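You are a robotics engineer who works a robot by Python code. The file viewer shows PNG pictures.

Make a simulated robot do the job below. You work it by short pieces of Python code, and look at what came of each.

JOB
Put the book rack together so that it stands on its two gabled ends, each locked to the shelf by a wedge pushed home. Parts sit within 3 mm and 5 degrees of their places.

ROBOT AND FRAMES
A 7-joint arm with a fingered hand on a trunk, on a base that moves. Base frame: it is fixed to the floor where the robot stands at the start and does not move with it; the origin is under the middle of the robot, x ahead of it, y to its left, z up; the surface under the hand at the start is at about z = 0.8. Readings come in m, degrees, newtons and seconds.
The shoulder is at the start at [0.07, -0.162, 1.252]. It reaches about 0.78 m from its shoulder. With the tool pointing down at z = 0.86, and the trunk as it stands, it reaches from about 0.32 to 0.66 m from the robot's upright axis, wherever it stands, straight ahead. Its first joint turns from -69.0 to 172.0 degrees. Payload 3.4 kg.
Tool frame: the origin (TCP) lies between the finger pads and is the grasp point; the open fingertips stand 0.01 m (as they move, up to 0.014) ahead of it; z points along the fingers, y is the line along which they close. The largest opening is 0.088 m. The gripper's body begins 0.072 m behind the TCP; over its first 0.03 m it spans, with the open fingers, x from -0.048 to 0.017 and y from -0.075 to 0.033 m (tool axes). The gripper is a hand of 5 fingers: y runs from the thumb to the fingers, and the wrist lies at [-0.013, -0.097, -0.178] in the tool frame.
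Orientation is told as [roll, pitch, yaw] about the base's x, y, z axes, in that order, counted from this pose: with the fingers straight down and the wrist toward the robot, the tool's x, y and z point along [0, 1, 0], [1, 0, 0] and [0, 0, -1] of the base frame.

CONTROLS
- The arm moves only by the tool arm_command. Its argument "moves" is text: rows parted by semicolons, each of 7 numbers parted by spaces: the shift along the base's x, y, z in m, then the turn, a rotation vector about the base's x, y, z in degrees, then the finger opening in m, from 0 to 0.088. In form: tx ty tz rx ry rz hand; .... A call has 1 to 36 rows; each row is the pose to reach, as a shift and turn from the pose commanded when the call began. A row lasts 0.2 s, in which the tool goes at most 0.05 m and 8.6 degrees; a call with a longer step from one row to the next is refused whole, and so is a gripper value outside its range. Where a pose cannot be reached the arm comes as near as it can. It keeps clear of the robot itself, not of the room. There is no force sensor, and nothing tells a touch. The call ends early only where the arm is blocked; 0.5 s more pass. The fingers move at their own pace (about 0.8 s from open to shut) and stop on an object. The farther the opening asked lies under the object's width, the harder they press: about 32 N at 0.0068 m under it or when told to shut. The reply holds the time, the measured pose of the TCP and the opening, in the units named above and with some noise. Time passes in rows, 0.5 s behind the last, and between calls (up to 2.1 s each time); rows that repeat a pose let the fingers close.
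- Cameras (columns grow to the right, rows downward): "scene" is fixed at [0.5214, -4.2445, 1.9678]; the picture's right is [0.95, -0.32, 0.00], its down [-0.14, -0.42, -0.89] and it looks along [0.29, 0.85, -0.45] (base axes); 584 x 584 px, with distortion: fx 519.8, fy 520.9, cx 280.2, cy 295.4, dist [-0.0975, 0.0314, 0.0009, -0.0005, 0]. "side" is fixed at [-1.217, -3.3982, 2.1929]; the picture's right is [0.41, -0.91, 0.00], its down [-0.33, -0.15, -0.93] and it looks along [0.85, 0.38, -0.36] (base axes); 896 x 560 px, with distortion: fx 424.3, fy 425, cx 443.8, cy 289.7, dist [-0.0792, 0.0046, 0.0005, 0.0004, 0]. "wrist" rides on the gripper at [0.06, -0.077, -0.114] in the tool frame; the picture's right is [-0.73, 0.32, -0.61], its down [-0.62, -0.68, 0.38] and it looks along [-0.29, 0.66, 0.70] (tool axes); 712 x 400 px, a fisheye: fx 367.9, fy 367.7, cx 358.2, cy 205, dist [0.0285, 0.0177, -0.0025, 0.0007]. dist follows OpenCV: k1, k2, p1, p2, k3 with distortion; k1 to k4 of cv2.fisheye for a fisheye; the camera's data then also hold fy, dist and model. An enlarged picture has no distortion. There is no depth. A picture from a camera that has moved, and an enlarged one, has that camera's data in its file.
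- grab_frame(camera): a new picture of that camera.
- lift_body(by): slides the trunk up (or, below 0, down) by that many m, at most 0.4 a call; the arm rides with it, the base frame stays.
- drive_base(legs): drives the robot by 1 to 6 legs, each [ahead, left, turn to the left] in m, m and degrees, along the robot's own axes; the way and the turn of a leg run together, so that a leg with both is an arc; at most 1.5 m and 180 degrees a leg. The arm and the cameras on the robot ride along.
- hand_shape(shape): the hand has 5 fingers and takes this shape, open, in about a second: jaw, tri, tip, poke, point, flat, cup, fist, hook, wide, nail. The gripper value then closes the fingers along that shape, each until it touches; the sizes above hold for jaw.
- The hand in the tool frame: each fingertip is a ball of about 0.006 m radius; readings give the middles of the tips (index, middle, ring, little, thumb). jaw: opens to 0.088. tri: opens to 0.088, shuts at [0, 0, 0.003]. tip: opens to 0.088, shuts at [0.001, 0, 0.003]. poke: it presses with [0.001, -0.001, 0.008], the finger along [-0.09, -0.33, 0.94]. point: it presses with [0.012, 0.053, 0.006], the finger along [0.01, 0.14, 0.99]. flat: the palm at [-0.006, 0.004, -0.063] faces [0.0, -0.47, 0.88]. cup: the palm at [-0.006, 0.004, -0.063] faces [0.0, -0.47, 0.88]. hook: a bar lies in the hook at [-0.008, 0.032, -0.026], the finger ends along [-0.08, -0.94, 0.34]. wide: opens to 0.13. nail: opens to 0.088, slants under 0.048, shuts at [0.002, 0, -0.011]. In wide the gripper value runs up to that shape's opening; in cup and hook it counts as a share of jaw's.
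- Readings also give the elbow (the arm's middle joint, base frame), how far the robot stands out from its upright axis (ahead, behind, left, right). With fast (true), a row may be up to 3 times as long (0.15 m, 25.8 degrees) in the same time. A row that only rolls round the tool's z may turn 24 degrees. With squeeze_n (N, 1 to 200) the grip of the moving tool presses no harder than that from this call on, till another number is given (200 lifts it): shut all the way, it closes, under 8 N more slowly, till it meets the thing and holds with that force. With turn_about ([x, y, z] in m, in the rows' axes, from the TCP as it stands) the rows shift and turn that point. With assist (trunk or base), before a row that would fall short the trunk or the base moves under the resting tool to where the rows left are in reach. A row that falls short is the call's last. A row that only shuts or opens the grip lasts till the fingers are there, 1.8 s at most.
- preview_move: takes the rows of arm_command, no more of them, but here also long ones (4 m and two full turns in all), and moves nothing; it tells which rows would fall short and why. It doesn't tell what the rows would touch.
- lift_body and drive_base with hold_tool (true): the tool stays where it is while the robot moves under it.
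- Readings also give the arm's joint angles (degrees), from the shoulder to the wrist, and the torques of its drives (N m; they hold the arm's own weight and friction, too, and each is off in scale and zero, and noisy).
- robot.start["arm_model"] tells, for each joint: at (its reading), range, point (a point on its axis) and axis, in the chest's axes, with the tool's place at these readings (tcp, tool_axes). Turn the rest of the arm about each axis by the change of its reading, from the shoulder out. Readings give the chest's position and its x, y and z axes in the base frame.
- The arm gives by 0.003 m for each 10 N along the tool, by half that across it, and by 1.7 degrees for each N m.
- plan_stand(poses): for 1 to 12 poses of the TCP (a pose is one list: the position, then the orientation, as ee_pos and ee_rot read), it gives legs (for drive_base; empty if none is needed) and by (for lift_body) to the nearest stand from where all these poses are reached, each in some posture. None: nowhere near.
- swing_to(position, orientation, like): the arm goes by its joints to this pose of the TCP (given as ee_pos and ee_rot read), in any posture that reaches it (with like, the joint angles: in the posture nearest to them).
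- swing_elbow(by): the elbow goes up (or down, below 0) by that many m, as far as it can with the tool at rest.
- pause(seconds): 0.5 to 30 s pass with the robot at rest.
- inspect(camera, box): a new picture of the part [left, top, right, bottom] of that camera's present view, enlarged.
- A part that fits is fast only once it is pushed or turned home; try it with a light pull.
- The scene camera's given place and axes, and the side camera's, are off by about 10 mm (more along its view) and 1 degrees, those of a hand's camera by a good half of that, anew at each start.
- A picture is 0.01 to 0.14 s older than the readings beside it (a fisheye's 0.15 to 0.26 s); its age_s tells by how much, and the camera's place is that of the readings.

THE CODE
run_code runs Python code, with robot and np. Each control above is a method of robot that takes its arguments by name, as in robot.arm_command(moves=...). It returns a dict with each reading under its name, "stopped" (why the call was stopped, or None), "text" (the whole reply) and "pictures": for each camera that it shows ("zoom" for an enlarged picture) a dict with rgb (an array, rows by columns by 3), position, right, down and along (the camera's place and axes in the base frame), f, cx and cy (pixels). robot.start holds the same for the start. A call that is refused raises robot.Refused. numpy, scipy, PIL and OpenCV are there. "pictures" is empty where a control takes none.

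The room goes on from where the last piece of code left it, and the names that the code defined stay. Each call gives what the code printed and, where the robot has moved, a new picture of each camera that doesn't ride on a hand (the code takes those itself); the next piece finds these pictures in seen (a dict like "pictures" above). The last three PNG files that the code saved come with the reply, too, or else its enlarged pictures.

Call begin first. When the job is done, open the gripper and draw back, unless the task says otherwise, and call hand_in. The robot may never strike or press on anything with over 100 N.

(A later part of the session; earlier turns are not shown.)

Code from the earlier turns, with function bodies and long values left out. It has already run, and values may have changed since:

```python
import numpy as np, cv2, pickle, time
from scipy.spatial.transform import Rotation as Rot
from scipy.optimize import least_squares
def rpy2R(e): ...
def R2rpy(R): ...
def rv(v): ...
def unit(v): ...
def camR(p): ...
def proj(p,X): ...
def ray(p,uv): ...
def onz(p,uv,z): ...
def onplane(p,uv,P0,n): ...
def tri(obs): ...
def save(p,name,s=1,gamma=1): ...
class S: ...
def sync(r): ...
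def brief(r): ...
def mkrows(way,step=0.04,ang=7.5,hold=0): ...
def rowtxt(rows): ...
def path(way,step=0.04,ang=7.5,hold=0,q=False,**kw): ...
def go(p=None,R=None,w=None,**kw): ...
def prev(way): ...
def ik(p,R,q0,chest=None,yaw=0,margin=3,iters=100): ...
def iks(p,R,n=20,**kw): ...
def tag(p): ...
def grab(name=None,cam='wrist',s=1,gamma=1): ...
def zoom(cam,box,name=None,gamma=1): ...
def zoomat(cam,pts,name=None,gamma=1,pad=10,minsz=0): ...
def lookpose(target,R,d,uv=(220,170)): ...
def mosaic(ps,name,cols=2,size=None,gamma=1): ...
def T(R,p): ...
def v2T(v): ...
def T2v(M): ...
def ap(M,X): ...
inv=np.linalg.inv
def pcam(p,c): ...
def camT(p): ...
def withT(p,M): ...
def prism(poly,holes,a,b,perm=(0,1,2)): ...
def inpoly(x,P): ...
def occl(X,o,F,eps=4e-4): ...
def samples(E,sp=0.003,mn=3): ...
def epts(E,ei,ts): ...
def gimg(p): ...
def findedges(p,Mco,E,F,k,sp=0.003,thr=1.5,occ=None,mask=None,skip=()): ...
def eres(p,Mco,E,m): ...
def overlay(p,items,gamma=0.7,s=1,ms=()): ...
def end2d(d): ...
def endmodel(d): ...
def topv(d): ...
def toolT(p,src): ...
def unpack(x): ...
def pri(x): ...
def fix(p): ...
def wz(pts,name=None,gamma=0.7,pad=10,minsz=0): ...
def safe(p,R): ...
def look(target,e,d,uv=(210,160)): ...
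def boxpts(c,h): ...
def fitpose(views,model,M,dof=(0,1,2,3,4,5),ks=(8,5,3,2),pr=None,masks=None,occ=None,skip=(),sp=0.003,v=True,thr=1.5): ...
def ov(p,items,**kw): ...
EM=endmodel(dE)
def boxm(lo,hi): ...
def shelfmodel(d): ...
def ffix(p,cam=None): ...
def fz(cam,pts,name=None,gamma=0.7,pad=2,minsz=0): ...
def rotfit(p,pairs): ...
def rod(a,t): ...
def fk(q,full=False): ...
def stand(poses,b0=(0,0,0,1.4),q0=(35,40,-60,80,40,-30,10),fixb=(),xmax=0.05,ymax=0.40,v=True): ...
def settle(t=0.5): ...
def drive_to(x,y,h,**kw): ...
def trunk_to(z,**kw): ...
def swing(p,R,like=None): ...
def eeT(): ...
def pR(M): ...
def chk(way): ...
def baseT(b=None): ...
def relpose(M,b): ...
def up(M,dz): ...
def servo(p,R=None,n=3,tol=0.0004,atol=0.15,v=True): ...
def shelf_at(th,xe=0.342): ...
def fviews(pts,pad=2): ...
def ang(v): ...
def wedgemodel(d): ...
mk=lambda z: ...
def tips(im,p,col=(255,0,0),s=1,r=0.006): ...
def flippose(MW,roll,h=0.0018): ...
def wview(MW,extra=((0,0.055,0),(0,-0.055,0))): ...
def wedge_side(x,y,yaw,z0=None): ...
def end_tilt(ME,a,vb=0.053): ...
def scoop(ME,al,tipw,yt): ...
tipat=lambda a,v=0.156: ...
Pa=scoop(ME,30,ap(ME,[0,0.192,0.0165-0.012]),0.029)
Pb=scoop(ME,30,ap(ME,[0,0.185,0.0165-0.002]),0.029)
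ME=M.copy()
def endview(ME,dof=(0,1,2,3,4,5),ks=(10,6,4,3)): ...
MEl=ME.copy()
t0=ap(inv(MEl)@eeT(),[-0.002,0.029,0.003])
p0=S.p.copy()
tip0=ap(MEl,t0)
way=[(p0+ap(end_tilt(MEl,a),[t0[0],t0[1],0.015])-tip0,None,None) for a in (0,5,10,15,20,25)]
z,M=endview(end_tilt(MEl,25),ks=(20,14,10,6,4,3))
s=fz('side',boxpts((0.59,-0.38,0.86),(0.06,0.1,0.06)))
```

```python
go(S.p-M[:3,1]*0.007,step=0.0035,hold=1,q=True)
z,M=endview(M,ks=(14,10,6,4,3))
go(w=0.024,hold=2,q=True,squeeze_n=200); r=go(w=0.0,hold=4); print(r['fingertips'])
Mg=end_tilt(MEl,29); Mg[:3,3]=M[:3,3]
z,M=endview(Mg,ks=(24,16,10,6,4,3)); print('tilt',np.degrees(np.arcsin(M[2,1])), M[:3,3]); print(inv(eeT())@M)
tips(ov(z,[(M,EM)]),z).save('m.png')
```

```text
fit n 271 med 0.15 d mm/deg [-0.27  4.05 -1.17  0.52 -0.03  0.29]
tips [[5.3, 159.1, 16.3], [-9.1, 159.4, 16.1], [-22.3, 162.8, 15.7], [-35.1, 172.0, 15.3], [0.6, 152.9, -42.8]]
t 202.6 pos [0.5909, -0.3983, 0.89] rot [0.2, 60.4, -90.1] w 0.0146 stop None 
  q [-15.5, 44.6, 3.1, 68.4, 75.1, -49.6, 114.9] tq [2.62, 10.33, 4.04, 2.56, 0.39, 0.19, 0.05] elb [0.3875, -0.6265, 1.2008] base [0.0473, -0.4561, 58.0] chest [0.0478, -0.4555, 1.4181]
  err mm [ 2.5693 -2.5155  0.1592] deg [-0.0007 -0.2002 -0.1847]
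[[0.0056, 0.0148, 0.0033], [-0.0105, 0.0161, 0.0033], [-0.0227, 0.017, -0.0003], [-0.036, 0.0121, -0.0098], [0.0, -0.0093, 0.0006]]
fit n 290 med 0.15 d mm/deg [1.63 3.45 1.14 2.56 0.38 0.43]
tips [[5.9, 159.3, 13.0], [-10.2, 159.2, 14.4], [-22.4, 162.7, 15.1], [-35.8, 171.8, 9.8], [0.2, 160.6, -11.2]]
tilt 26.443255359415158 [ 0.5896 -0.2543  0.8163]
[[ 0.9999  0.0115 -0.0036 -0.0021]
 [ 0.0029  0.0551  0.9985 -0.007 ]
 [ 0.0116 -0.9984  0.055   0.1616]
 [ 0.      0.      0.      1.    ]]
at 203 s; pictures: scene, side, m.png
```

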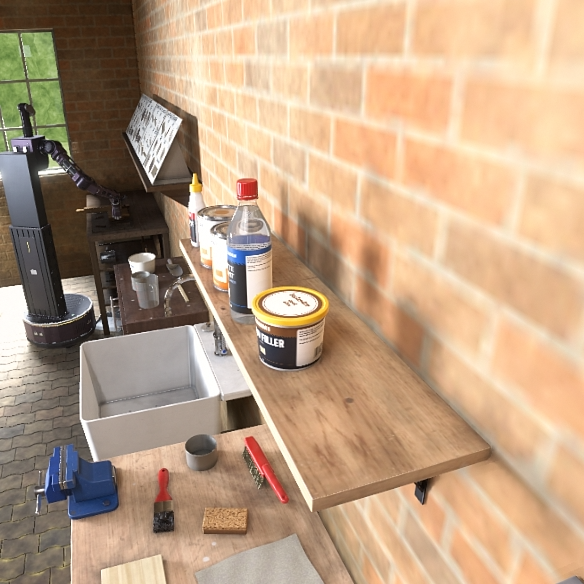

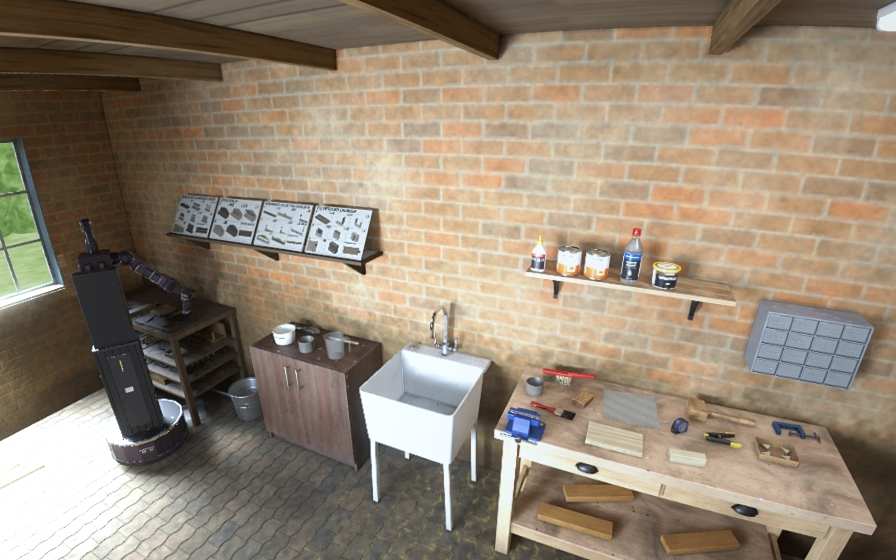

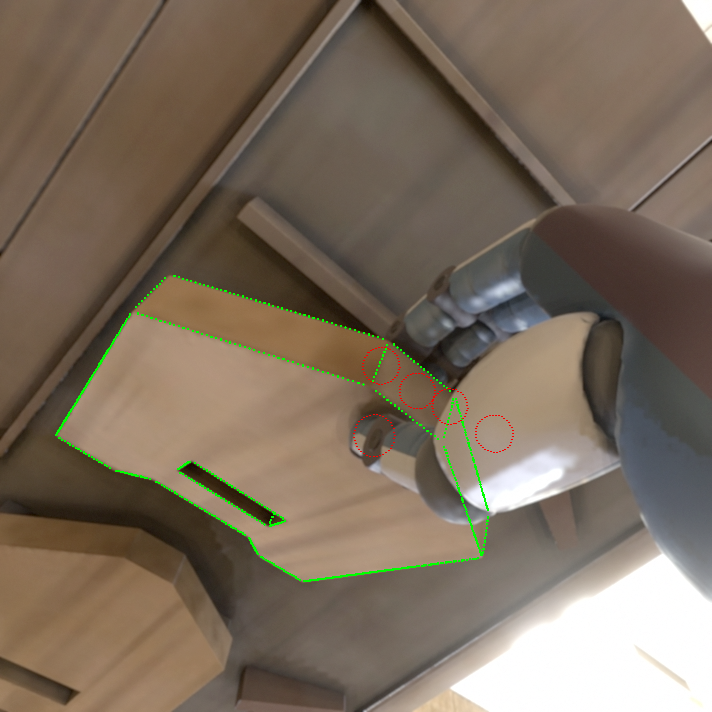

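```python
def rotabout(P,axis,a): R=rv(a*np.array(axis,float)); return T(R,np.array(P)-R@P)
def cmdT(): return T(S.R,S.p)
GE=inv(eeT())@M
foot=ap(M,[0,0,0.009]); C0=cmdT()
way=[pR(rotabout(foot,-M[:3,0],a)@C0)+(None,) for a in (6,12,18,25)]
pe,Re,_=way[-1]; way+=[(pe+[0,-0.005,0.012],Re,None)]
if chk(way): path(way,step=0.01,ang=3.5,hold=1)
z,M=endview(eeT()@GE,ks=(14,10,6,4,3)); print('tilt',np.degrees(np.arcsin(M[2,1])), M[:3,3]); print(inv(eeT())@M)
s=fz('side',boxpts((0.59,-0.33,0.88),(0.08,0.1,0.08)))
mosaic([tips(ov(z,[(M,EM)]),z),ov(s,[(M,EM)])],'m')
```

```text
every row is in reach
t 205.1 pos [0.5911, -0.3543, 0.9506] rot [0.2, 35.1, -89.9] w 0.0141 stop None 
  q [0.8, 56.4, -17.8, 86.5, 55.0, -75.6, 155.2] tq [6.18, 11.16, 5.47, 2.87, 0.09, -0.01, -0.06] elb [0.4496, -0.5877, 1.2415] base [0.0473, -0.4561, 58.0] chest [0.0484, -0.4541, 1.4189]
  err mm [ 2.6224 -0.8885 -1.6699] deg [-0.3008 -0.1591 -0.0716]
fit n 287 med 0.08 d mm/deg [ 1.52 -8.11 -6.65 -3.88  2.08 -3.43]
tips [[6.3, 158.9, 12.9], [-9.3, 159.7, 13.7], [-22.3, 163.1, 14.6], [-35.4, 171.9, 13.4], [-0.0, 161.8, -10.2]]
tilt 55.606093686447636 [ 0.5909 -0.2638  0.8158]
[[ 0.9973  0.0053 -0.0731 -0.0006]
 [ 0.0732 -0.0123  0.9972  0.0035]
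 [ 0.0044 -0.9999 -0.0127  0.1624]
 [ 0.      0.      0.      1.    ]]
at 205 s; pictures: scene, side, m.png
```

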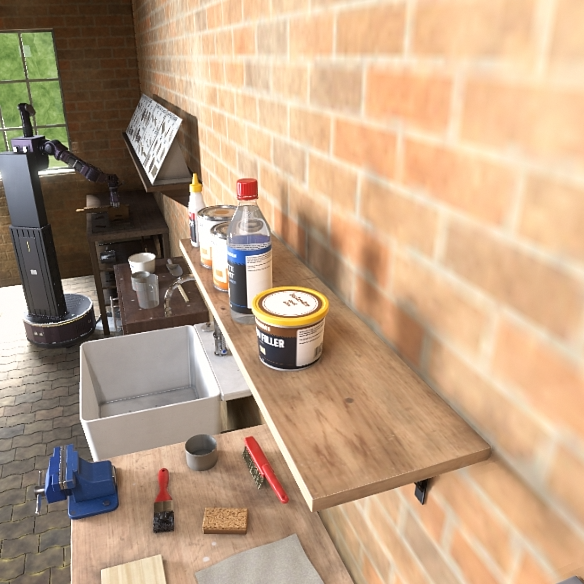

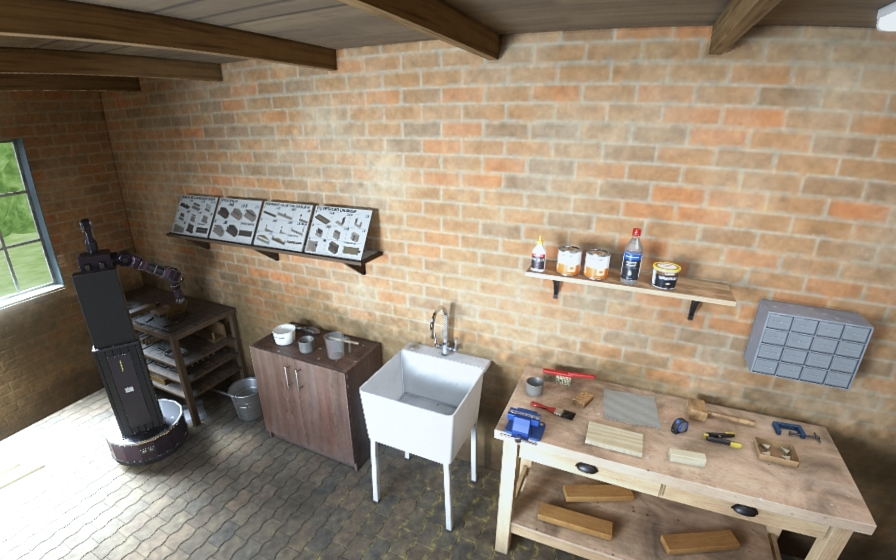

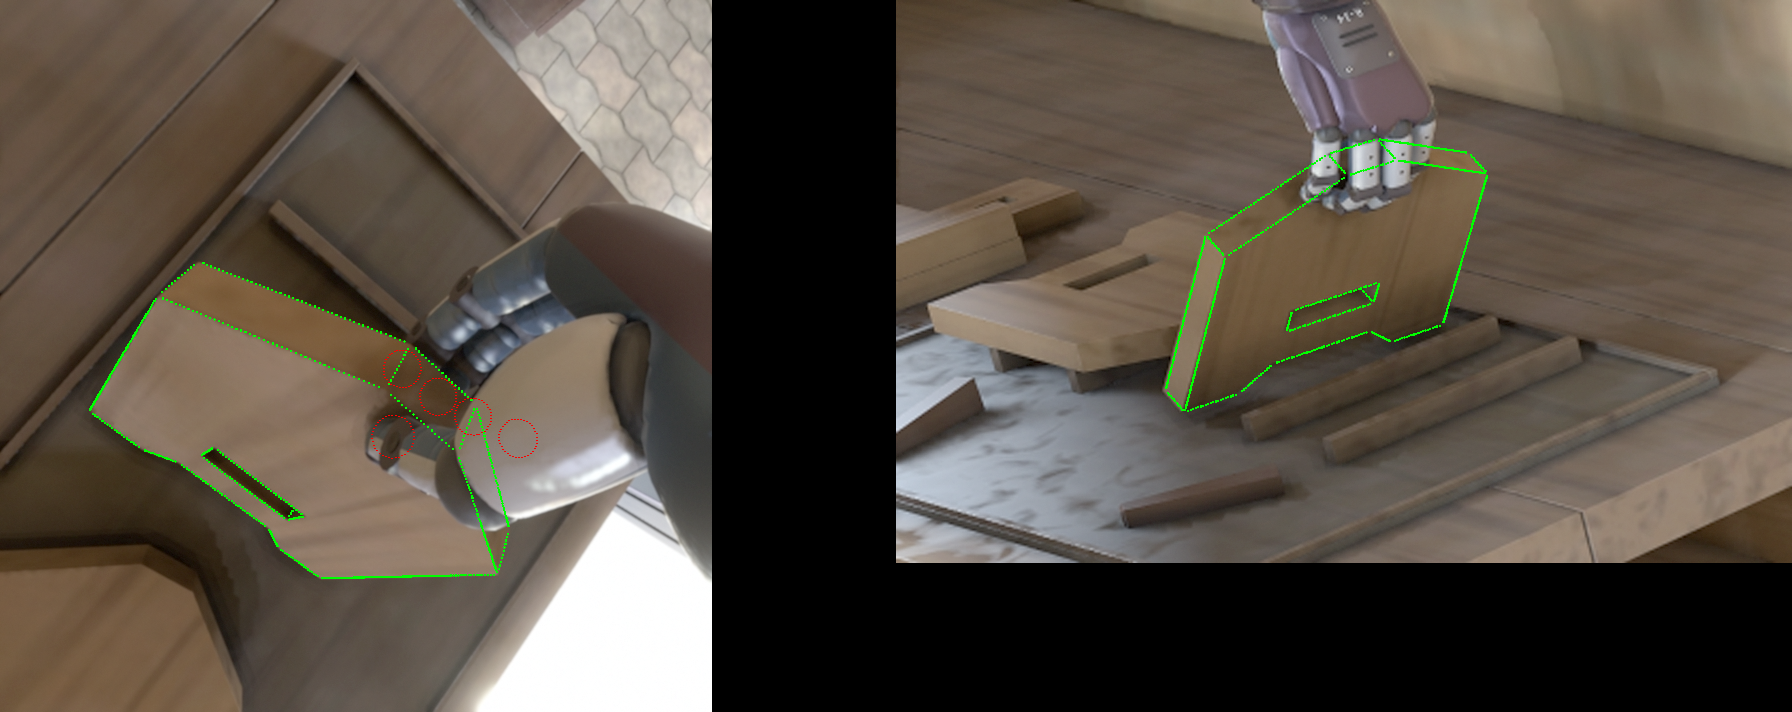

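```python
GE=inv(eeT())@M
way=[((0.585,-0.375,0.982),rpy2R([0,37,-85]),None),((0.56,-0.38,0.995),rpy2R([0,36,-45]),None),((0.54,-0.38,1.005),rpy2R([0,33,5]),None),((0.52,-0.36,1.015),rpy2R([0,20,50]),None)]
if chk(way):
    path(way,step=0.012,ang=4.5,hold=1)
    z,M=endview(eeT()@GE,ks=(14,10,6,4,3)); print(inv(eeT())@M); GE=inv(eeT())@M
    way=[((0.50,-0.33,1.03),rpy2R([0,0,90]),None),((0.50,-0.30,1.03),rpy2R([0,0,150]),None)]
    if chk(way): path(way,step=0.012,ang=4.5,hold=1)
    z,M=endview(eeT()@GE,ks=(14,10,6,4,3)); print(inv(eeT())@M); GE=inv(eeT())@M
    s=fz('scene',ap(M,boxpts((0,0.1,0),(0.09,0.12,0.02))))
    mosaic([tips(ov(z,[(M,EM)]),z),ov(s,[(M,EM)])],'m')
```

```text
every row is in reach
t 213.0 pos [0.5221, -0.3605, 1.0139] rot [0.5, 20.1, 50.3] w 0.0134 stop None 
  q [-2.6, 78.0, -31.5, 112.6, 50.1, -52.0, 46.6] tq [4.84, 11.28, 5.06, 1.49, -0.05, 0.13, 0.05] elb [0.4826, -0.6195, 1.3363] base [0.0473, -0.4561, 58.0] chest [0.0484, -0.4544, 1.4187]
  err mm [ 2.1 -0.5 -1.1] deg [0.2242 0.4247 0.1286]
fit n 288 med 0.17 d mm/deg [ 1.69  1.93 -0.94  1.4  -0.12  0.69]
tips [[4.6, 158.7, 12.7], [-8.2, 158.5, 13.8], [-20.9, 162.5, 14.2], [-33.9, 172.0, 13.4], [-0.1, 161.7, -10.3]]
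[[ 0.9984 -0.0042 -0.0571 -0.0007]
 [ 0.0569 -0.0323  0.9979  0.0062]
 [-0.006  -0.9995 -0.032   0.1624]
 [ 0.      0.      0.      1.    ]]
every row is in reach
t 219.0 pos [0.5007, -0.2998, 1.029] rot [0.0, 0.0, 149.9] w 0.0134 stop None 
  q [19.6, 65.0, -37.7, 88.9, 104.4, -70.4, -89.6] tq [6.66, 10.31, 5.54, 2.07, 0.77, -0.07, 0.04] elb [0.4866, -0.5665, 1.2935] base [0.0473, -0.4561, 58.0] chest [0.0484, -0.454, 1.4187]
  err mm [ 0.7  0.2 -1. ] deg [ 0.   0.  -0.1]
fit n 153 med 0.3 d mm/deg [ 4.58 -2.24  2.34 -0.65 -0.53 -0.2 ]
tips [[6.1, 156.4, 16.8], [-5.9, 157.2, 16.0], [-20.9, 161.0, 15.2], [-32.5, 169.9, 16.1], [6.7, 160.6, -6.9]]
[[ 0.9981 -0.0093 -0.0606 -0.001 ]
 [ 0.0605 -0.0186  0.998   0.0011]
 [-0.0104 -0.9998 -0.018   0.16  ]
 [ 0.      0.      0.      1.    ]]
at 219 s; pictures: scene, side, m.png
```

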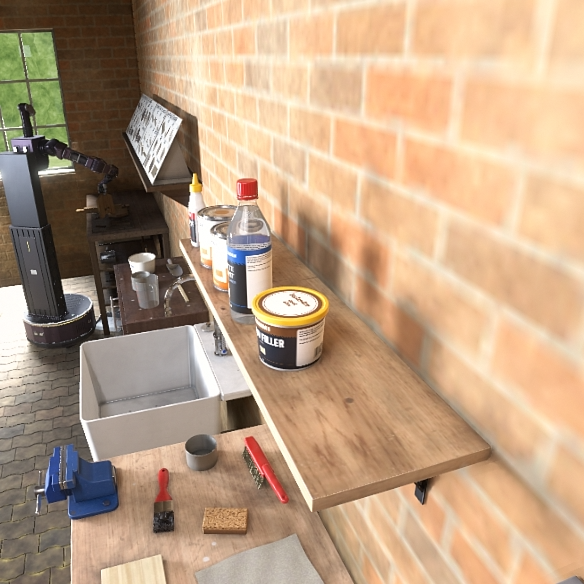

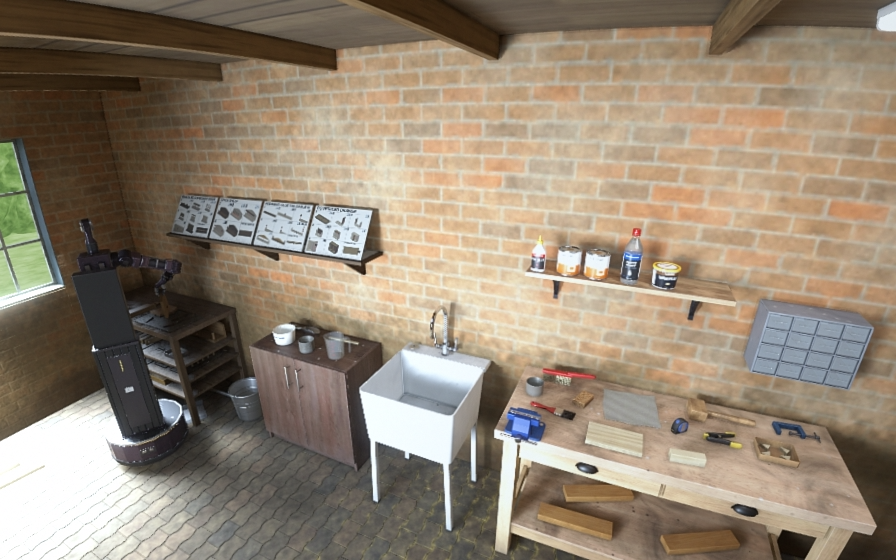

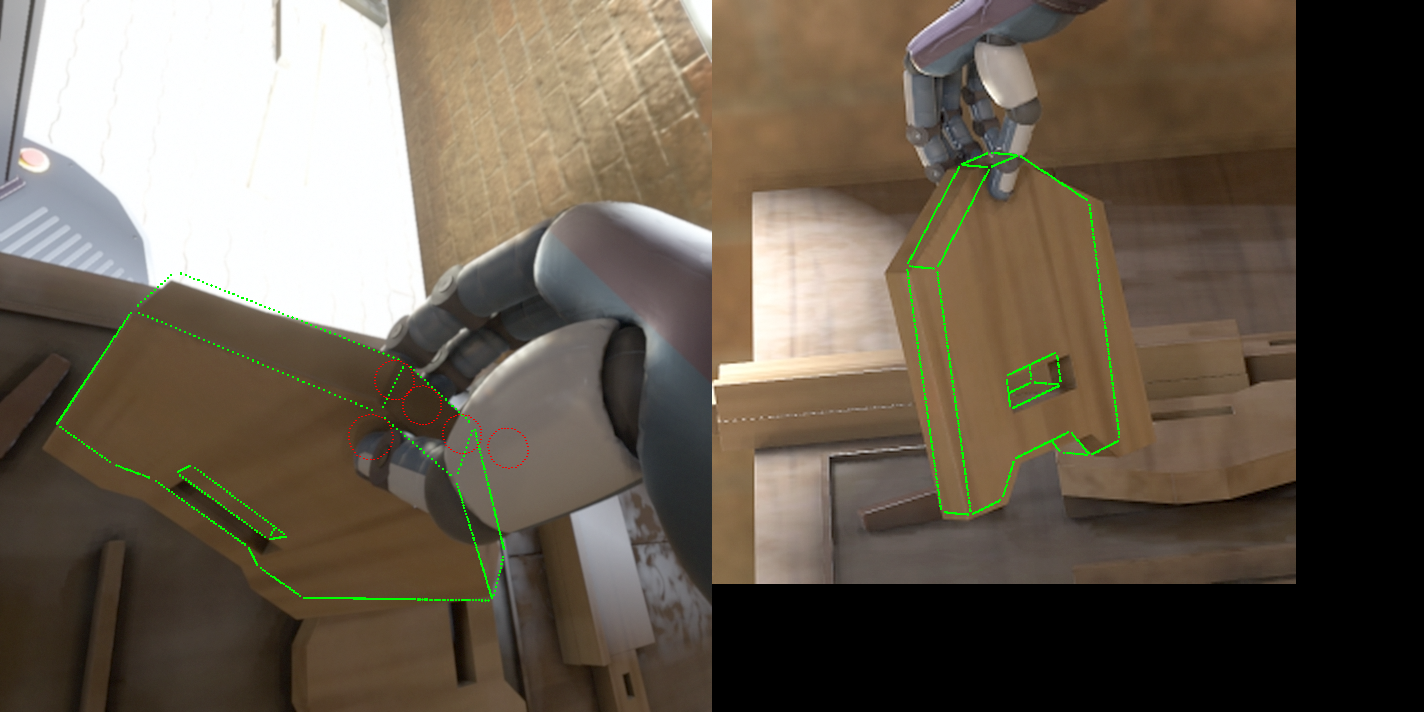

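```python
h13=r'''
def score(views,model,M,k=3):
    E,F=model; tot=0
    for p in views:
        C=inv(camT(p))@M; m=findedges(p,C,E,F,k,thr=2.0); e=eres(p,C,E,m); tot+=np.sum(np.exp(-(e/0.8)**2))
    return tot
def multifit(views,model,M,piv,sig=(4,4,4),st=0.002,n=12,ks=(16,10,6,4,3),seed=0,**kw):
    rng=np.random.default_rng(seed); best=None
    for i in range(n):
        M1=M
        if i:
            R=rv(rng.normal(size=3)*sig); M1=M@T(R,np.array(piv)-R@piv+rng.normal(size=3)*st)
        try: M1=fitpose(views,model,M1,ks=ks,v=False,**kw); sc=score(views,model,M1)
        except Exception as e: continue
        if best is None or sc>best[0]: best=(sc,M1)
    print('score',round(best[0])); return best[1]
def clickfit(obs,M):
    """obs: (picture, model point, uv)"""
    f=lambda x: np.concatenate([proj(p,ap(M@v2T(x),X))[0]-uv for p,X,uv in obs])
    s=least_squares(f,np.zeros(6),x_scale='jac'); print('click res',np.round(np.abs(s.fun).max(),1)); return M@v2T(s.x)
def showG(M):
    G=inv(eeT())@M; print('end in tool: rot',np.round(np.degrees(Rot.from_matrix(G[:3,:3]@np.array([[1,0,0],[0,0,1],[0,-1,0.]]).T).as_rotvec()),2),'tips',np.round(ap(inv(G),S.last['fingertips'])*1000,1).tolist()); return G
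'''
exec(h13); open('h13.py','w').write(h13)
print(S.last['fingertips'])
M1=clickfit([(z,(0.075,0,-0.009),(43,446)),(z,(0.075,0.135,0.009),(171,281)),(z,(-0.075,0,-0.009),(303,617)),(s,(0.075,0.135,0.009),(886-712,272)),(s,(-0.075,0.135,-0.009),(1104-712,204)),(s,(-0.075,0,-0.009),(1153-712,443))],M)
M=multifit([z,s],EM,M1,(0,0.16,0),sig=(1,1,1),st=0.001,n=4); GE=showG(M)
mosaic([tips(ov(z,[(M,EM)]),z),ov(s,[(M,EM)])],'m')
```

```text
[[0.0026, 0.0153, 0.0033], [-0.0093, 0.0138, 0.0026], [-0.0243, 0.012, -0.001], [-0.036, 0.0121, -0.0098], [0.0046, -0.0083, -0.0005]]
click res 18.6
score 202
end in tool: rot [ 3.4  -0.29  2.93] tips [[5.5, 160.2, 14.7], [-6.4, 160.7, 13.8], [-21.5, 164.2, 12.6], [-33.3, 172.9, 12.8], [6.3, 162.6, -9.1]]
at 219 s; pictures: m.png
```

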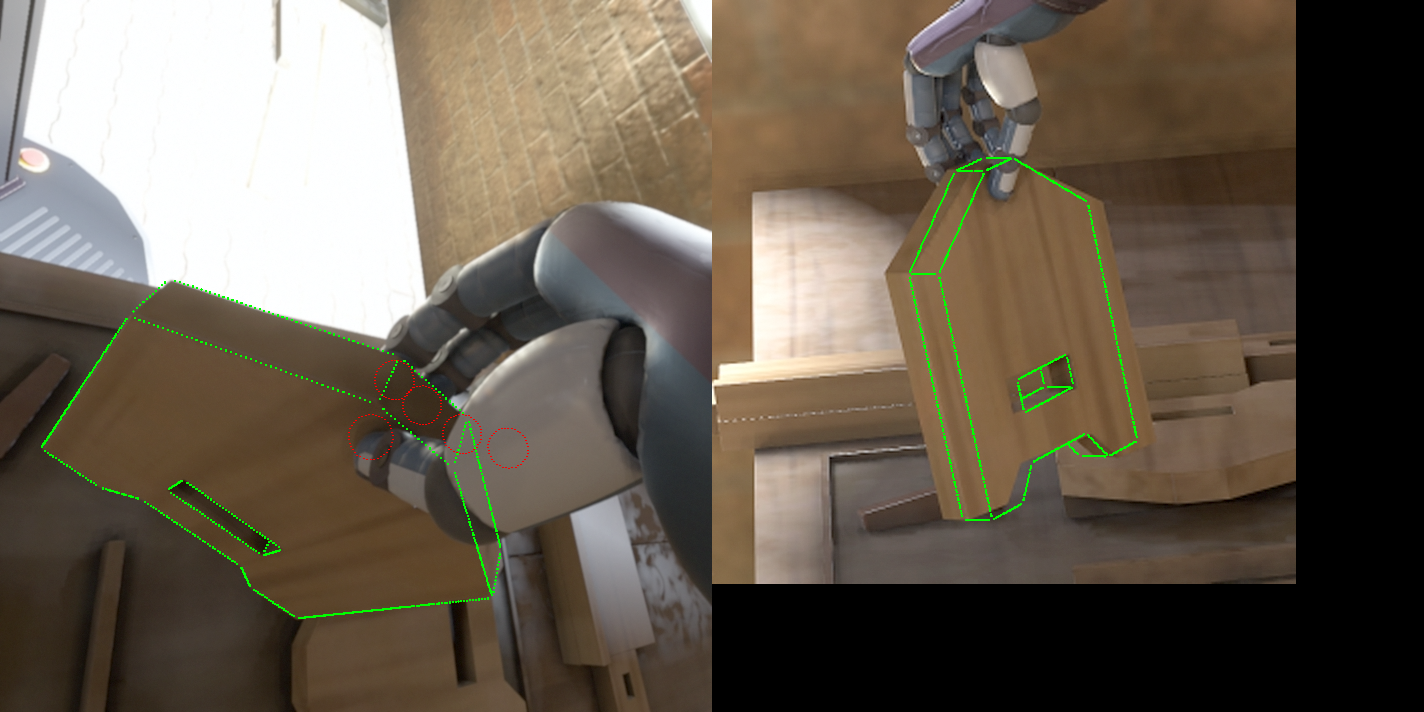

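```python
for i in range(3):
    r=settle(0.6); print(r['width'],r['fingertips'])
z=wz(ap(M,boxpts((0,0.1,0),(0.08,0.1,0.02)))); s=fz('scene',ap(M,boxpts((0,0.1,0),(0.09,0.12,0.02))))
Mg=M@rotabout((0,0.16,0),(0,1,0),8)
M=multifit([z,s],EM,Mg,(0,0.16,0),sig=(3,6,1),st=0.001,n=10); GE=showG(M)
mosaic([tips(ov(z,[(M,EM)]),z),ov(s,[(M,EM)])],'m')
```

```text
0.0133 [[0.0046, 0.0155, 0.0039], [-0.0105, 0.013, 0.0027], [-0.0237, 0.0096, -0.0009], [-0.036, 0.0121, -0.0098], [0.0037, -0.0082, 0.0003]]
0.0133 [[0.0046, 0.0155, 0.0039], [-0.0105, 0.013, 0.0027], [-0.0234, 0.0097, -0.0004], [-0.036, 0.0121, -0.0098], [0.0043, -0.0083, 0.0008]]
0.0133 [[0.0058, 0.016, 0.0032], [-0.0105, 0.013, 0.0027], [-0.0234, 0.0097, -0.0004], [-0.036, 0.0121, -0.0098], [0.0032, -0.0094, 0.0012]]
score 101
end in tool: rot [  5.42   2.09 -12.36] tips [[3.9, 158.4, 19.6], [-11.3, 159.0, 13.1], [-23.1, 162.1, 6.9], [-35.4, 172.0, 5.7], [6.9, 158.0, -5.8]]
at 221 s; pictures: scene, side, m.png
```

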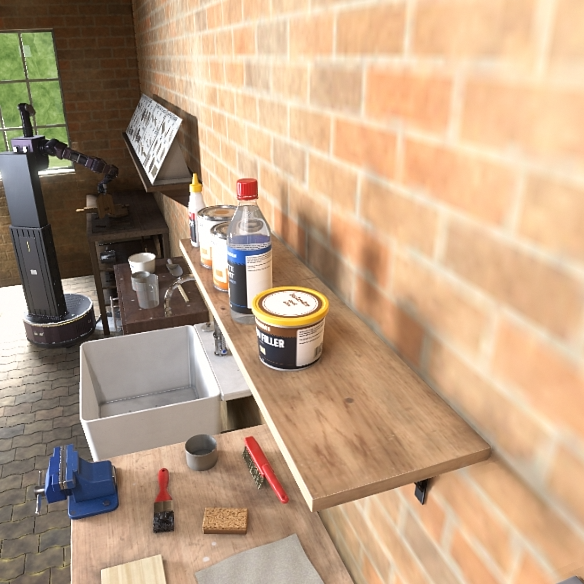

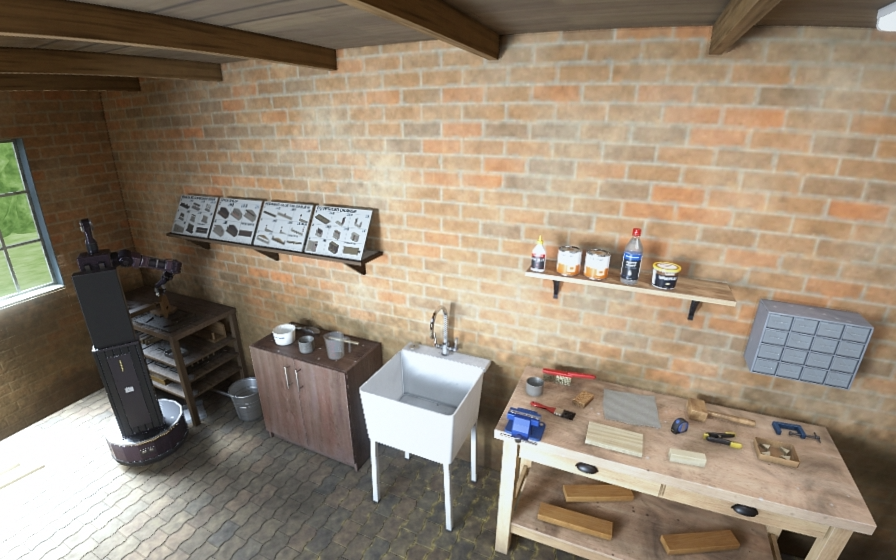

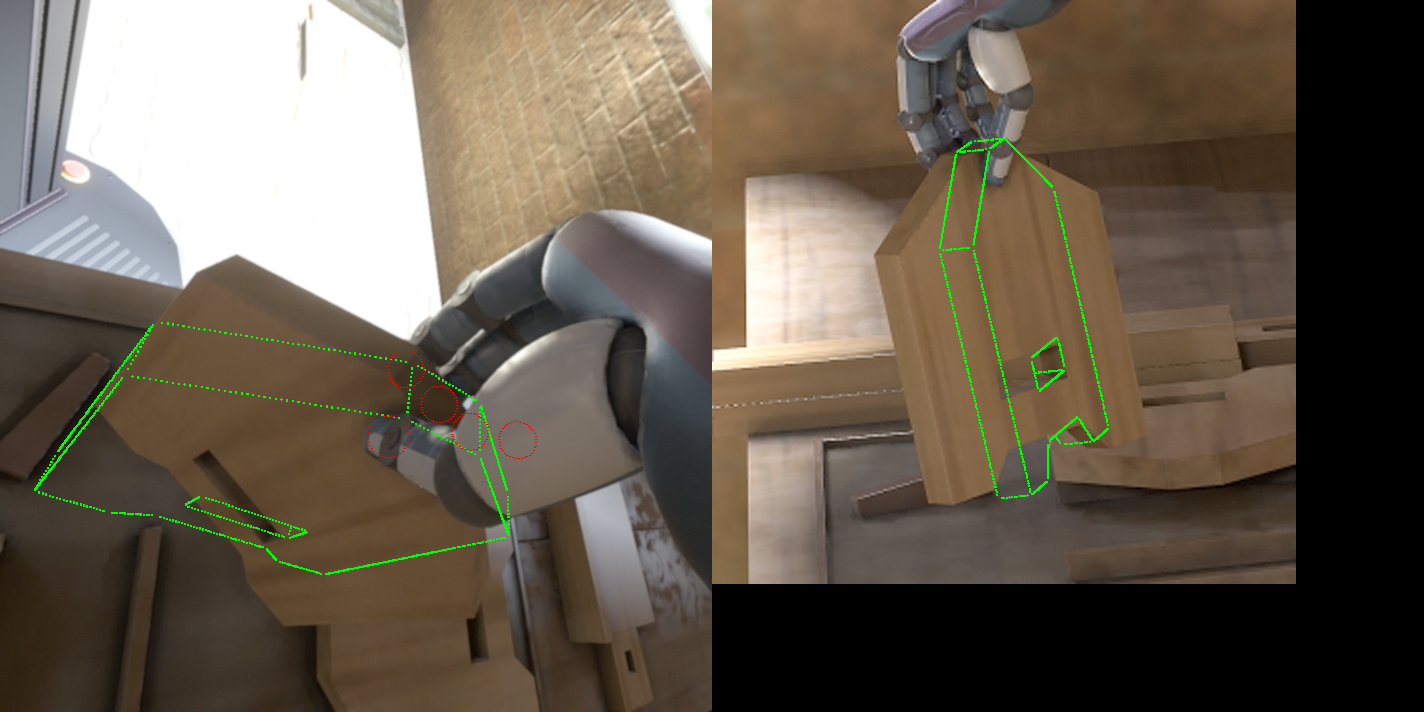

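```python
M1=clickfit([(z,(0.075,0,-0.009),(101,414)),(z,(0.075,0.135,0.009),(237,254)),(z,(0.075,0.135,-0.009),(196,274)),(z,(-0.075,0,-0.009),(285,624)),(s,(0.075,0.135,0.009),(874-712,254)),(s,(-0.075,0.135,-0.009),(1099-712,193)),(s,(-0.075,0,-0.009),(1146-712,436)),(s,(0.075,0,0.009),(930-712,503))],M)
M=multifit([z,s],EM,M1,(0,0.16,0),sig=(1,1,1),st=0.001,n=4,ks=(8,5,3)); GE=showG(M); print(M)
mosaic([tips(ov(z,[(M,EM)]),z),ov(s,[(M,EM)])],'m')
```

```text
click res 6.6
score 305
end in tool: rot [ 4.99  1.44 15.12] tips [[9.2, 159.6, 11.6], [-7.3, 160.5, 12.9], [-20.6, 163.8, 12.8], [-32.0, 173.8, 17.5], [0.1, 159.6, -12.4]]
[[-0.7103 -0.0534 -0.7018  0.5072]
 [-0.7037  0.0729  0.7067 -0.3101]
 [ 0.0134  0.9959 -0.0893  0.8677]
 [ 0.      0.      0.      1.    ]]
at 221 s; pictures: m.png
```

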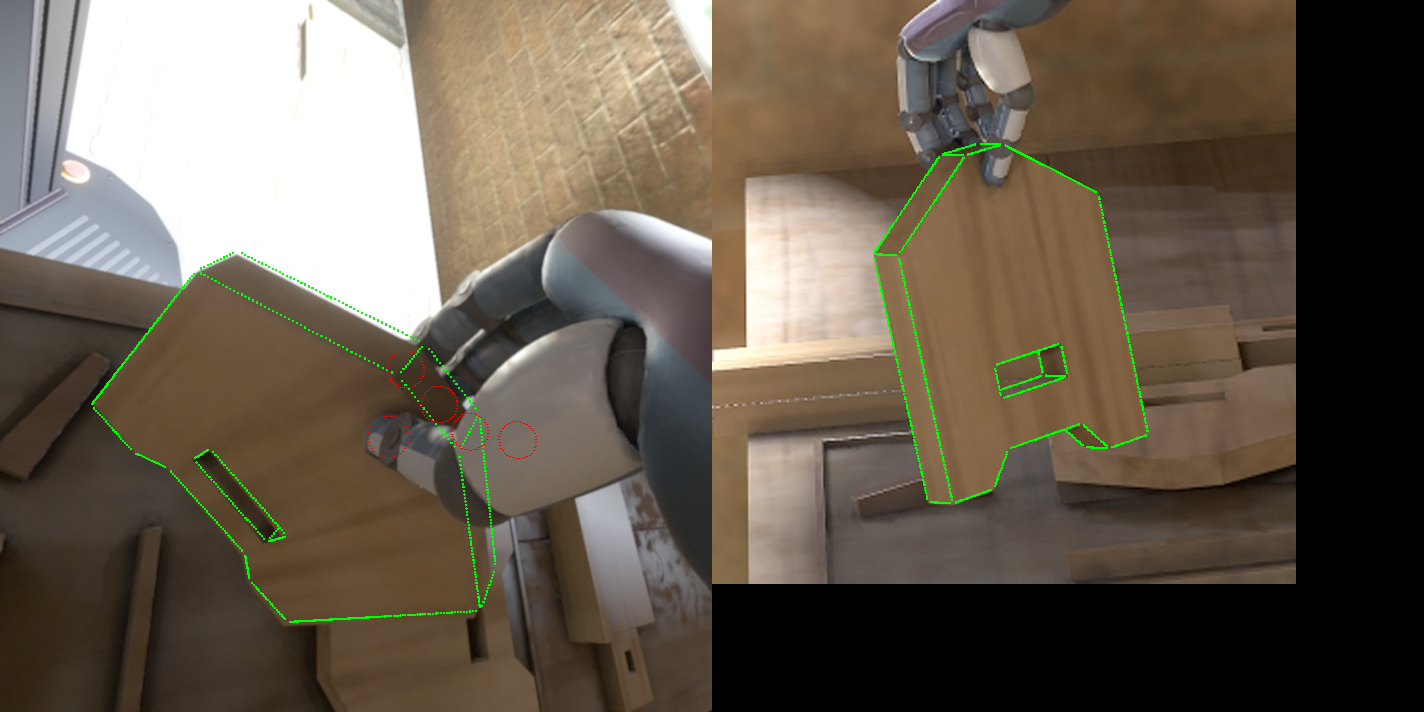

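```python
def standT(x,y,z,yaw):
    """upright end; n axis (thumb->fingers) points along yaw"""
    n=np.array([np.cos(np.radians(yaw)),np.sin(np.radians(yaw)),0]); v=np.array([0,0,1.]); return T(np.c_[np.cross(v,n),v,n],[x,y,z])
def measure_end(Mg,extra=(),n=6,sig=(2,3,1)):
    z=wz(ap(Mg,boxpts((0,0.085,0),(0.08,0.095,0.02))))
    vs=[z]+[fz(c,ap(Mg,boxpts((0,0.1,0),(0.09,0.12,0.02)))) for c in extra]
    M=multifit([z],EM,Mg,(0,0.16,0),sig=sig,st=0.001,n=n)
    return M,vs
Tg=standT(0.575,-0.275,0.855,95); P=Tg@inv(GE); print(P[:3,3],R2rpy(P[:3,:3]))
if chk([pR(P)]): go(*pR(P),step=0.008,ang=3,hold=3)
settle(1.0); print(S.last['fingertips'])
M,vs=measure_end(eeT()@GE,('side',)); GE=showG(M); print(M)
mosaic([ov(v,[(M,EM)]) for v in vs],'m')
```

```text
[ 0.5758 -0.2775  1.0167] [ -2.0854  -4.7444 110.2201]
every row is in reach
t 224.5 pos [0.5771, -0.2773, 1.0156] rot [-2.0, -4.8, 110.3] w 0.012 stop None 
  q [12.9, 65.5, -32.1, 80.4, 109.5, -46.3, -72.3] tq [7.31, 10.5, 5.54, 1.59, 0.64, 0.21, -0.02] elb [0.4815, -0.5775, 1.2879] base [0.0473, -0.4561, 58.0] chest [0.0485, -0.4547, 1.4205]
  err mm [ 1.3177  0.2362 -1.1193] deg [0.0227 0.0991 0.087 ]
[[0.0105, 0.0139, 0.0025], [-0.0079, 0.0126, 0.0033], [-0.0233, 0.0121, -0.001], [-0.036, 0.0121, -0.0098], [0.0023, -0.0116, 0.0007]]
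score 218
end in tool: rot [ 5.    2.99 11.03] tips [[12.8, 162.5, 11.0], [-5.5, 162.7, 13.2], [-20.5, 167.9, 15.3], [-32.6, 177.4, 16.9], [-0.1, 162.7, -12.6]]
[[-0.9867  0.0245 -0.1606  0.5727]
 [-0.1605  0.0068  0.987  -0.2775]
 [ 0.0252  0.9997 -0.0028  0.851 ]
 [ 0.      0.      0.      1.    ]]
at 226 s; pictures: scene, side, m.png
```

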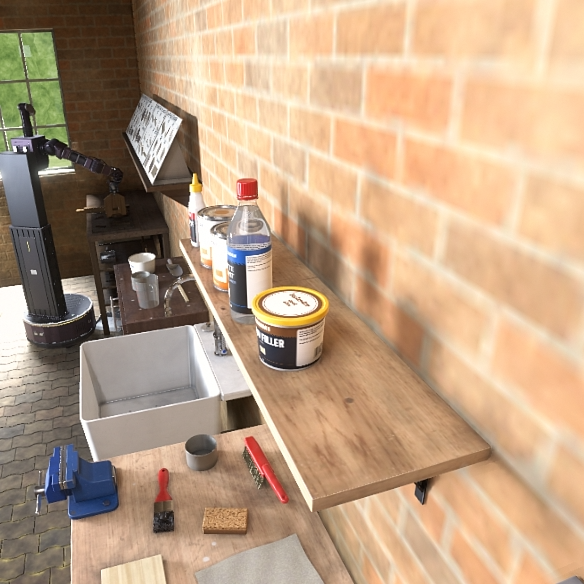

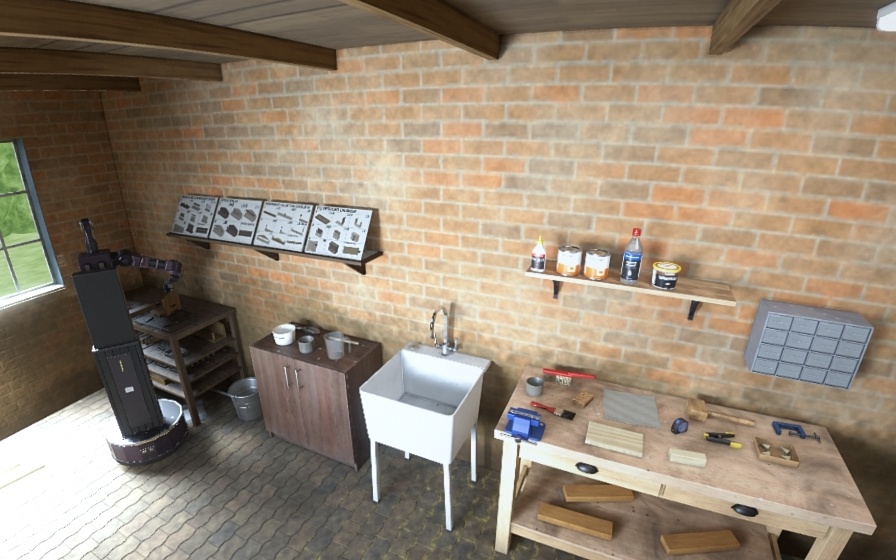

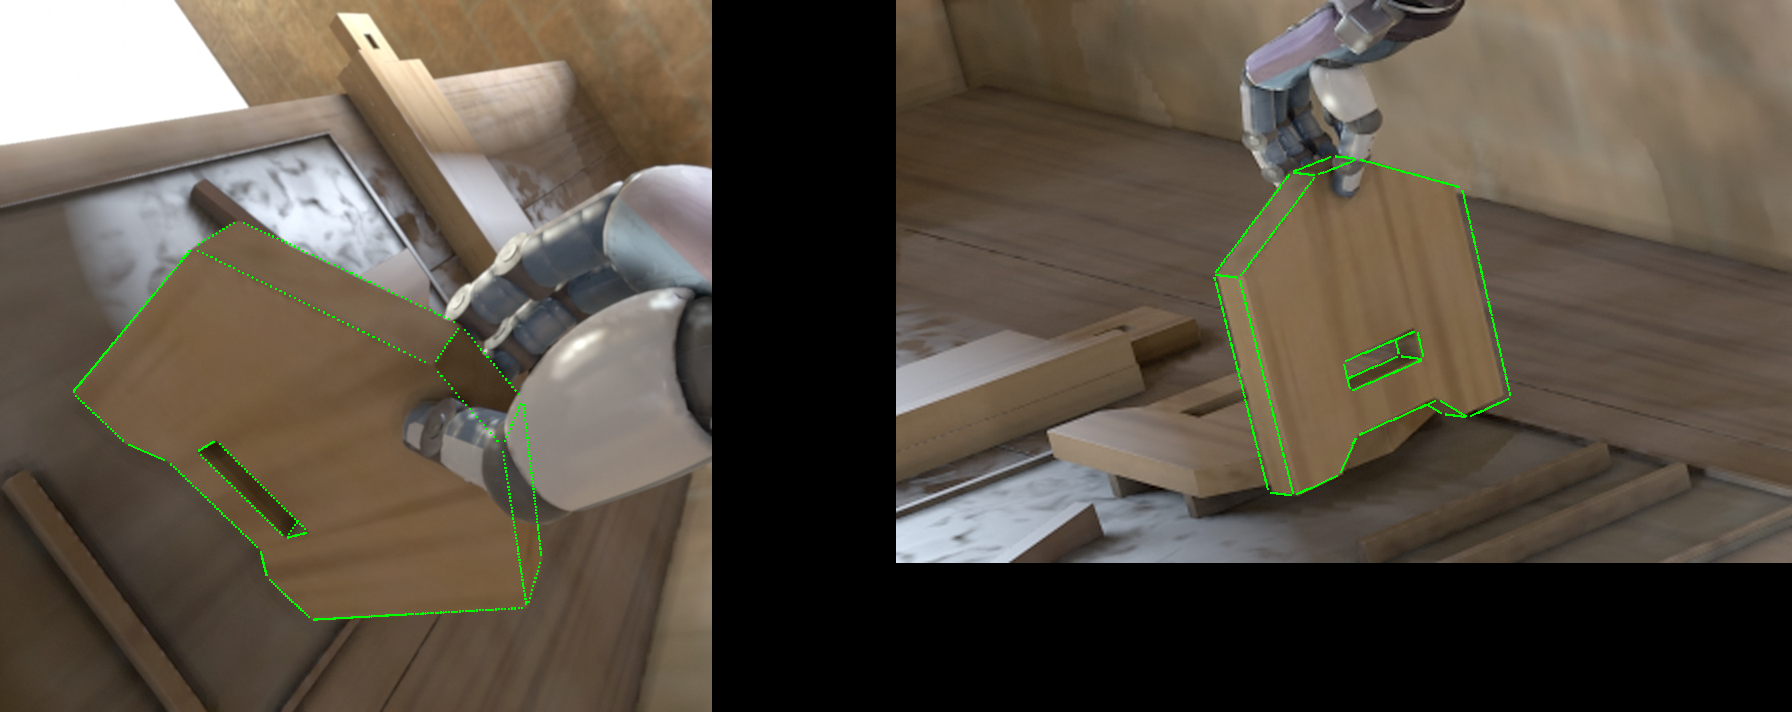

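```python
go(S.p-[0,0,0.036],step=0.012,q=True); go(S.p-[0,0,0.0105],step=0.004,hold=0); print(S.last['fingertips'])
Mg=eeT()@GE; M,vs=measure_end(Mg,('side',)); GE=showG(M); print(M)
mosaic([ov(v,[(M,EM)]) for v in vs],'m')
```

```text
t 228.4 pos [0.576, -0.2779, 0.9699] rot [-2.0, -4.8, 110.3] w 0.0122 stop None 
  q [13.6, 58.3, -32.1, 70.6, 109.1, -47.4, -80.2] tq [6.66, 10.88, 4.62, 1.87, 0.49, 0.01, 0.0] elb [0.4709, -0.563, 1.2539] base [0.0473, -0.4561, 58.0] chest [0.048, -0.4547, 1.4206]
  err mm [ 0.2177 -0.3638 -0.3193] deg [0.0227 0.0991 0.087 ]
[[0.0043, 0.0146, 0.0031], [-0.0079, 0.0126, 0.0033], [-0.0223, 0.0104, -0.0027], [-0.036, 0.0121, -0.0098], [-0.0002, -0.0098, 0.0013]]
score 215
end in tool: rot [ 4.36  1.47 11.3 ] tips [[9.1, 161.9, 12.5], [-3.3, 162.0, 12.9], [-17.7, 168.3, 13.1], [-30.7, 175.9, 16.9], [-0.1, 162.1, -10.7]]
[[-0.9879  0.002  -0.155   0.5775]
 [-0.155  -0.0107  0.9879 -0.2746]
 [ 0.0003  0.9999  0.0109  0.8059]
 [ 0.      0.      0.      1.    ]]
at 228 s; pictures: scene, side, m.png
```

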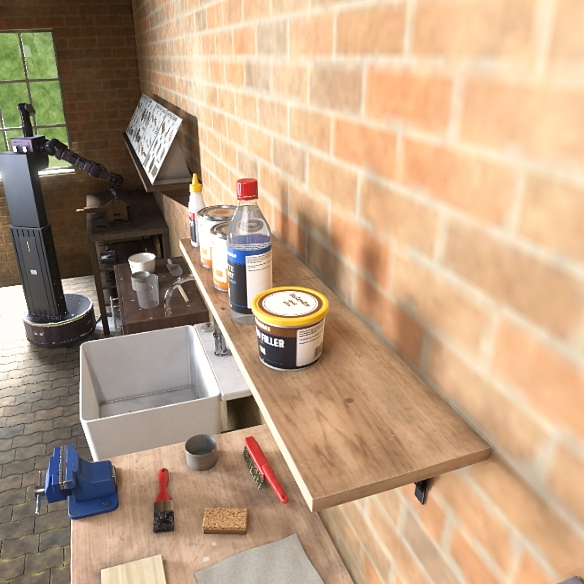

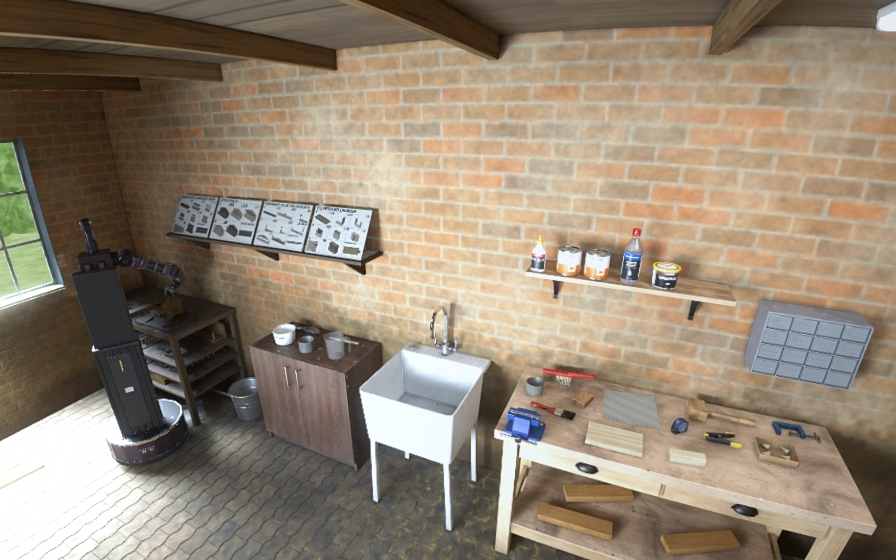

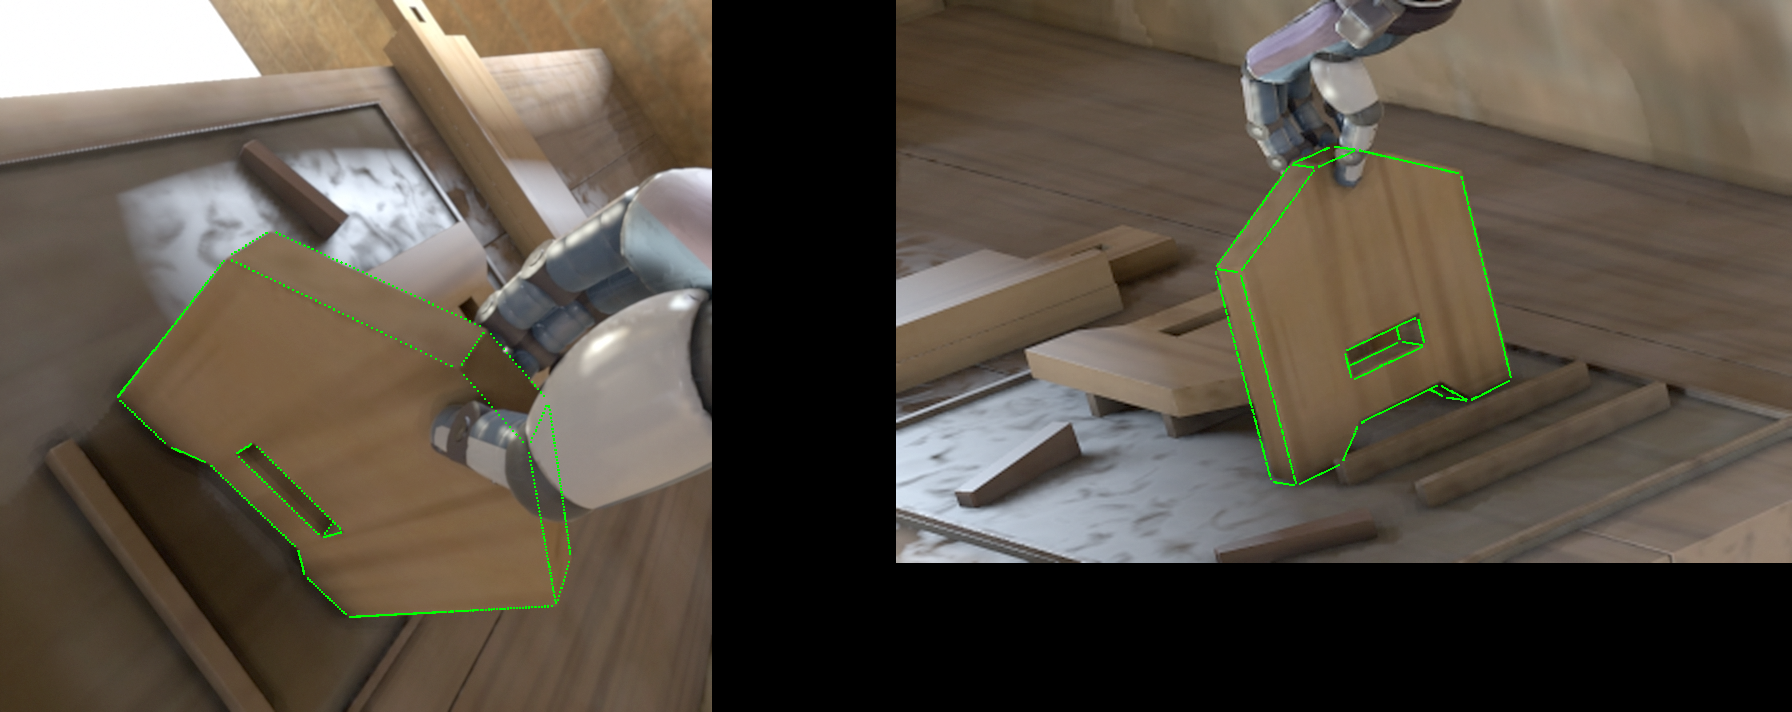

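```python
for w in (0.012,0.018,0.024,0.032,0.05):
    r=go(w=w,hold=1,q=True); print(r['width'],np.round(np.array(r['fingertips'])*1000).tolist())
settle(1.0)
M,vs=measure_end(M,('side',),n=4,sig=(1,2,0.5)); showG(M); print(M)
mosaic([ov(v,[(M,EM)]) for v in vs],'m',size=600)
```

```text
0.0146 [[4.0, 15.0, 4.0], [-9.0, 14.0, 3.0], [-22.0, 11.0, -0.0], [-36.0, 11.0, -10.0], [1.0, -11.0, 2.0]]
0.0189 [[4.0, 18.0, 3.0], [-10.0, 15.0, 3.0], [-23.0, 14.0, 0.0], [-36.0, 13.0, -10.0], [-1.0, -13.0, 3.0]]
0.0226 [[4.0, 19.0, 4.0], [-10.0, 16.0, 4.0], [-24.0, 18.0, 0.0], [-35.0, 20.0, -10.0], [-1.0, -18.0, 2.0]]
0.0324 [[5.0, 22.0, 3.0], [-10.0, 22.0, 4.0], [-24.0, 23.0, 0.0], [-36.0, 24.0, -10.0], [0.0, -23.0, 2.0]]
0.0481 [[6.0, 29.0, 3.0], [-10.0, 31.0, 3.0], [-24.0, 32.0, -0.0], [-36.0, 34.0, -10.0], [-0.0, -31.0, 2.0]]
score 204
end in tool: rot [ 4.88  1.57 11.33] tips [[13.8, 162.6, 25.1], [-1.7, 162.9, 29.8], [-15.2, 166.8, 33.0], [-26.6, 177.6, 36.5], [-4.1, 158.7, -33.2]]
[[-0.9877  0.003  -0.1563  0.5786]
 [-0.1563 -0.0009  0.9877 -0.2747]
 [ 0.0028  1.      0.0014  0.8067]
 [ 0.      0.      0.      1.    ]]
at 235 s; pictures: scene, side, m.png
```

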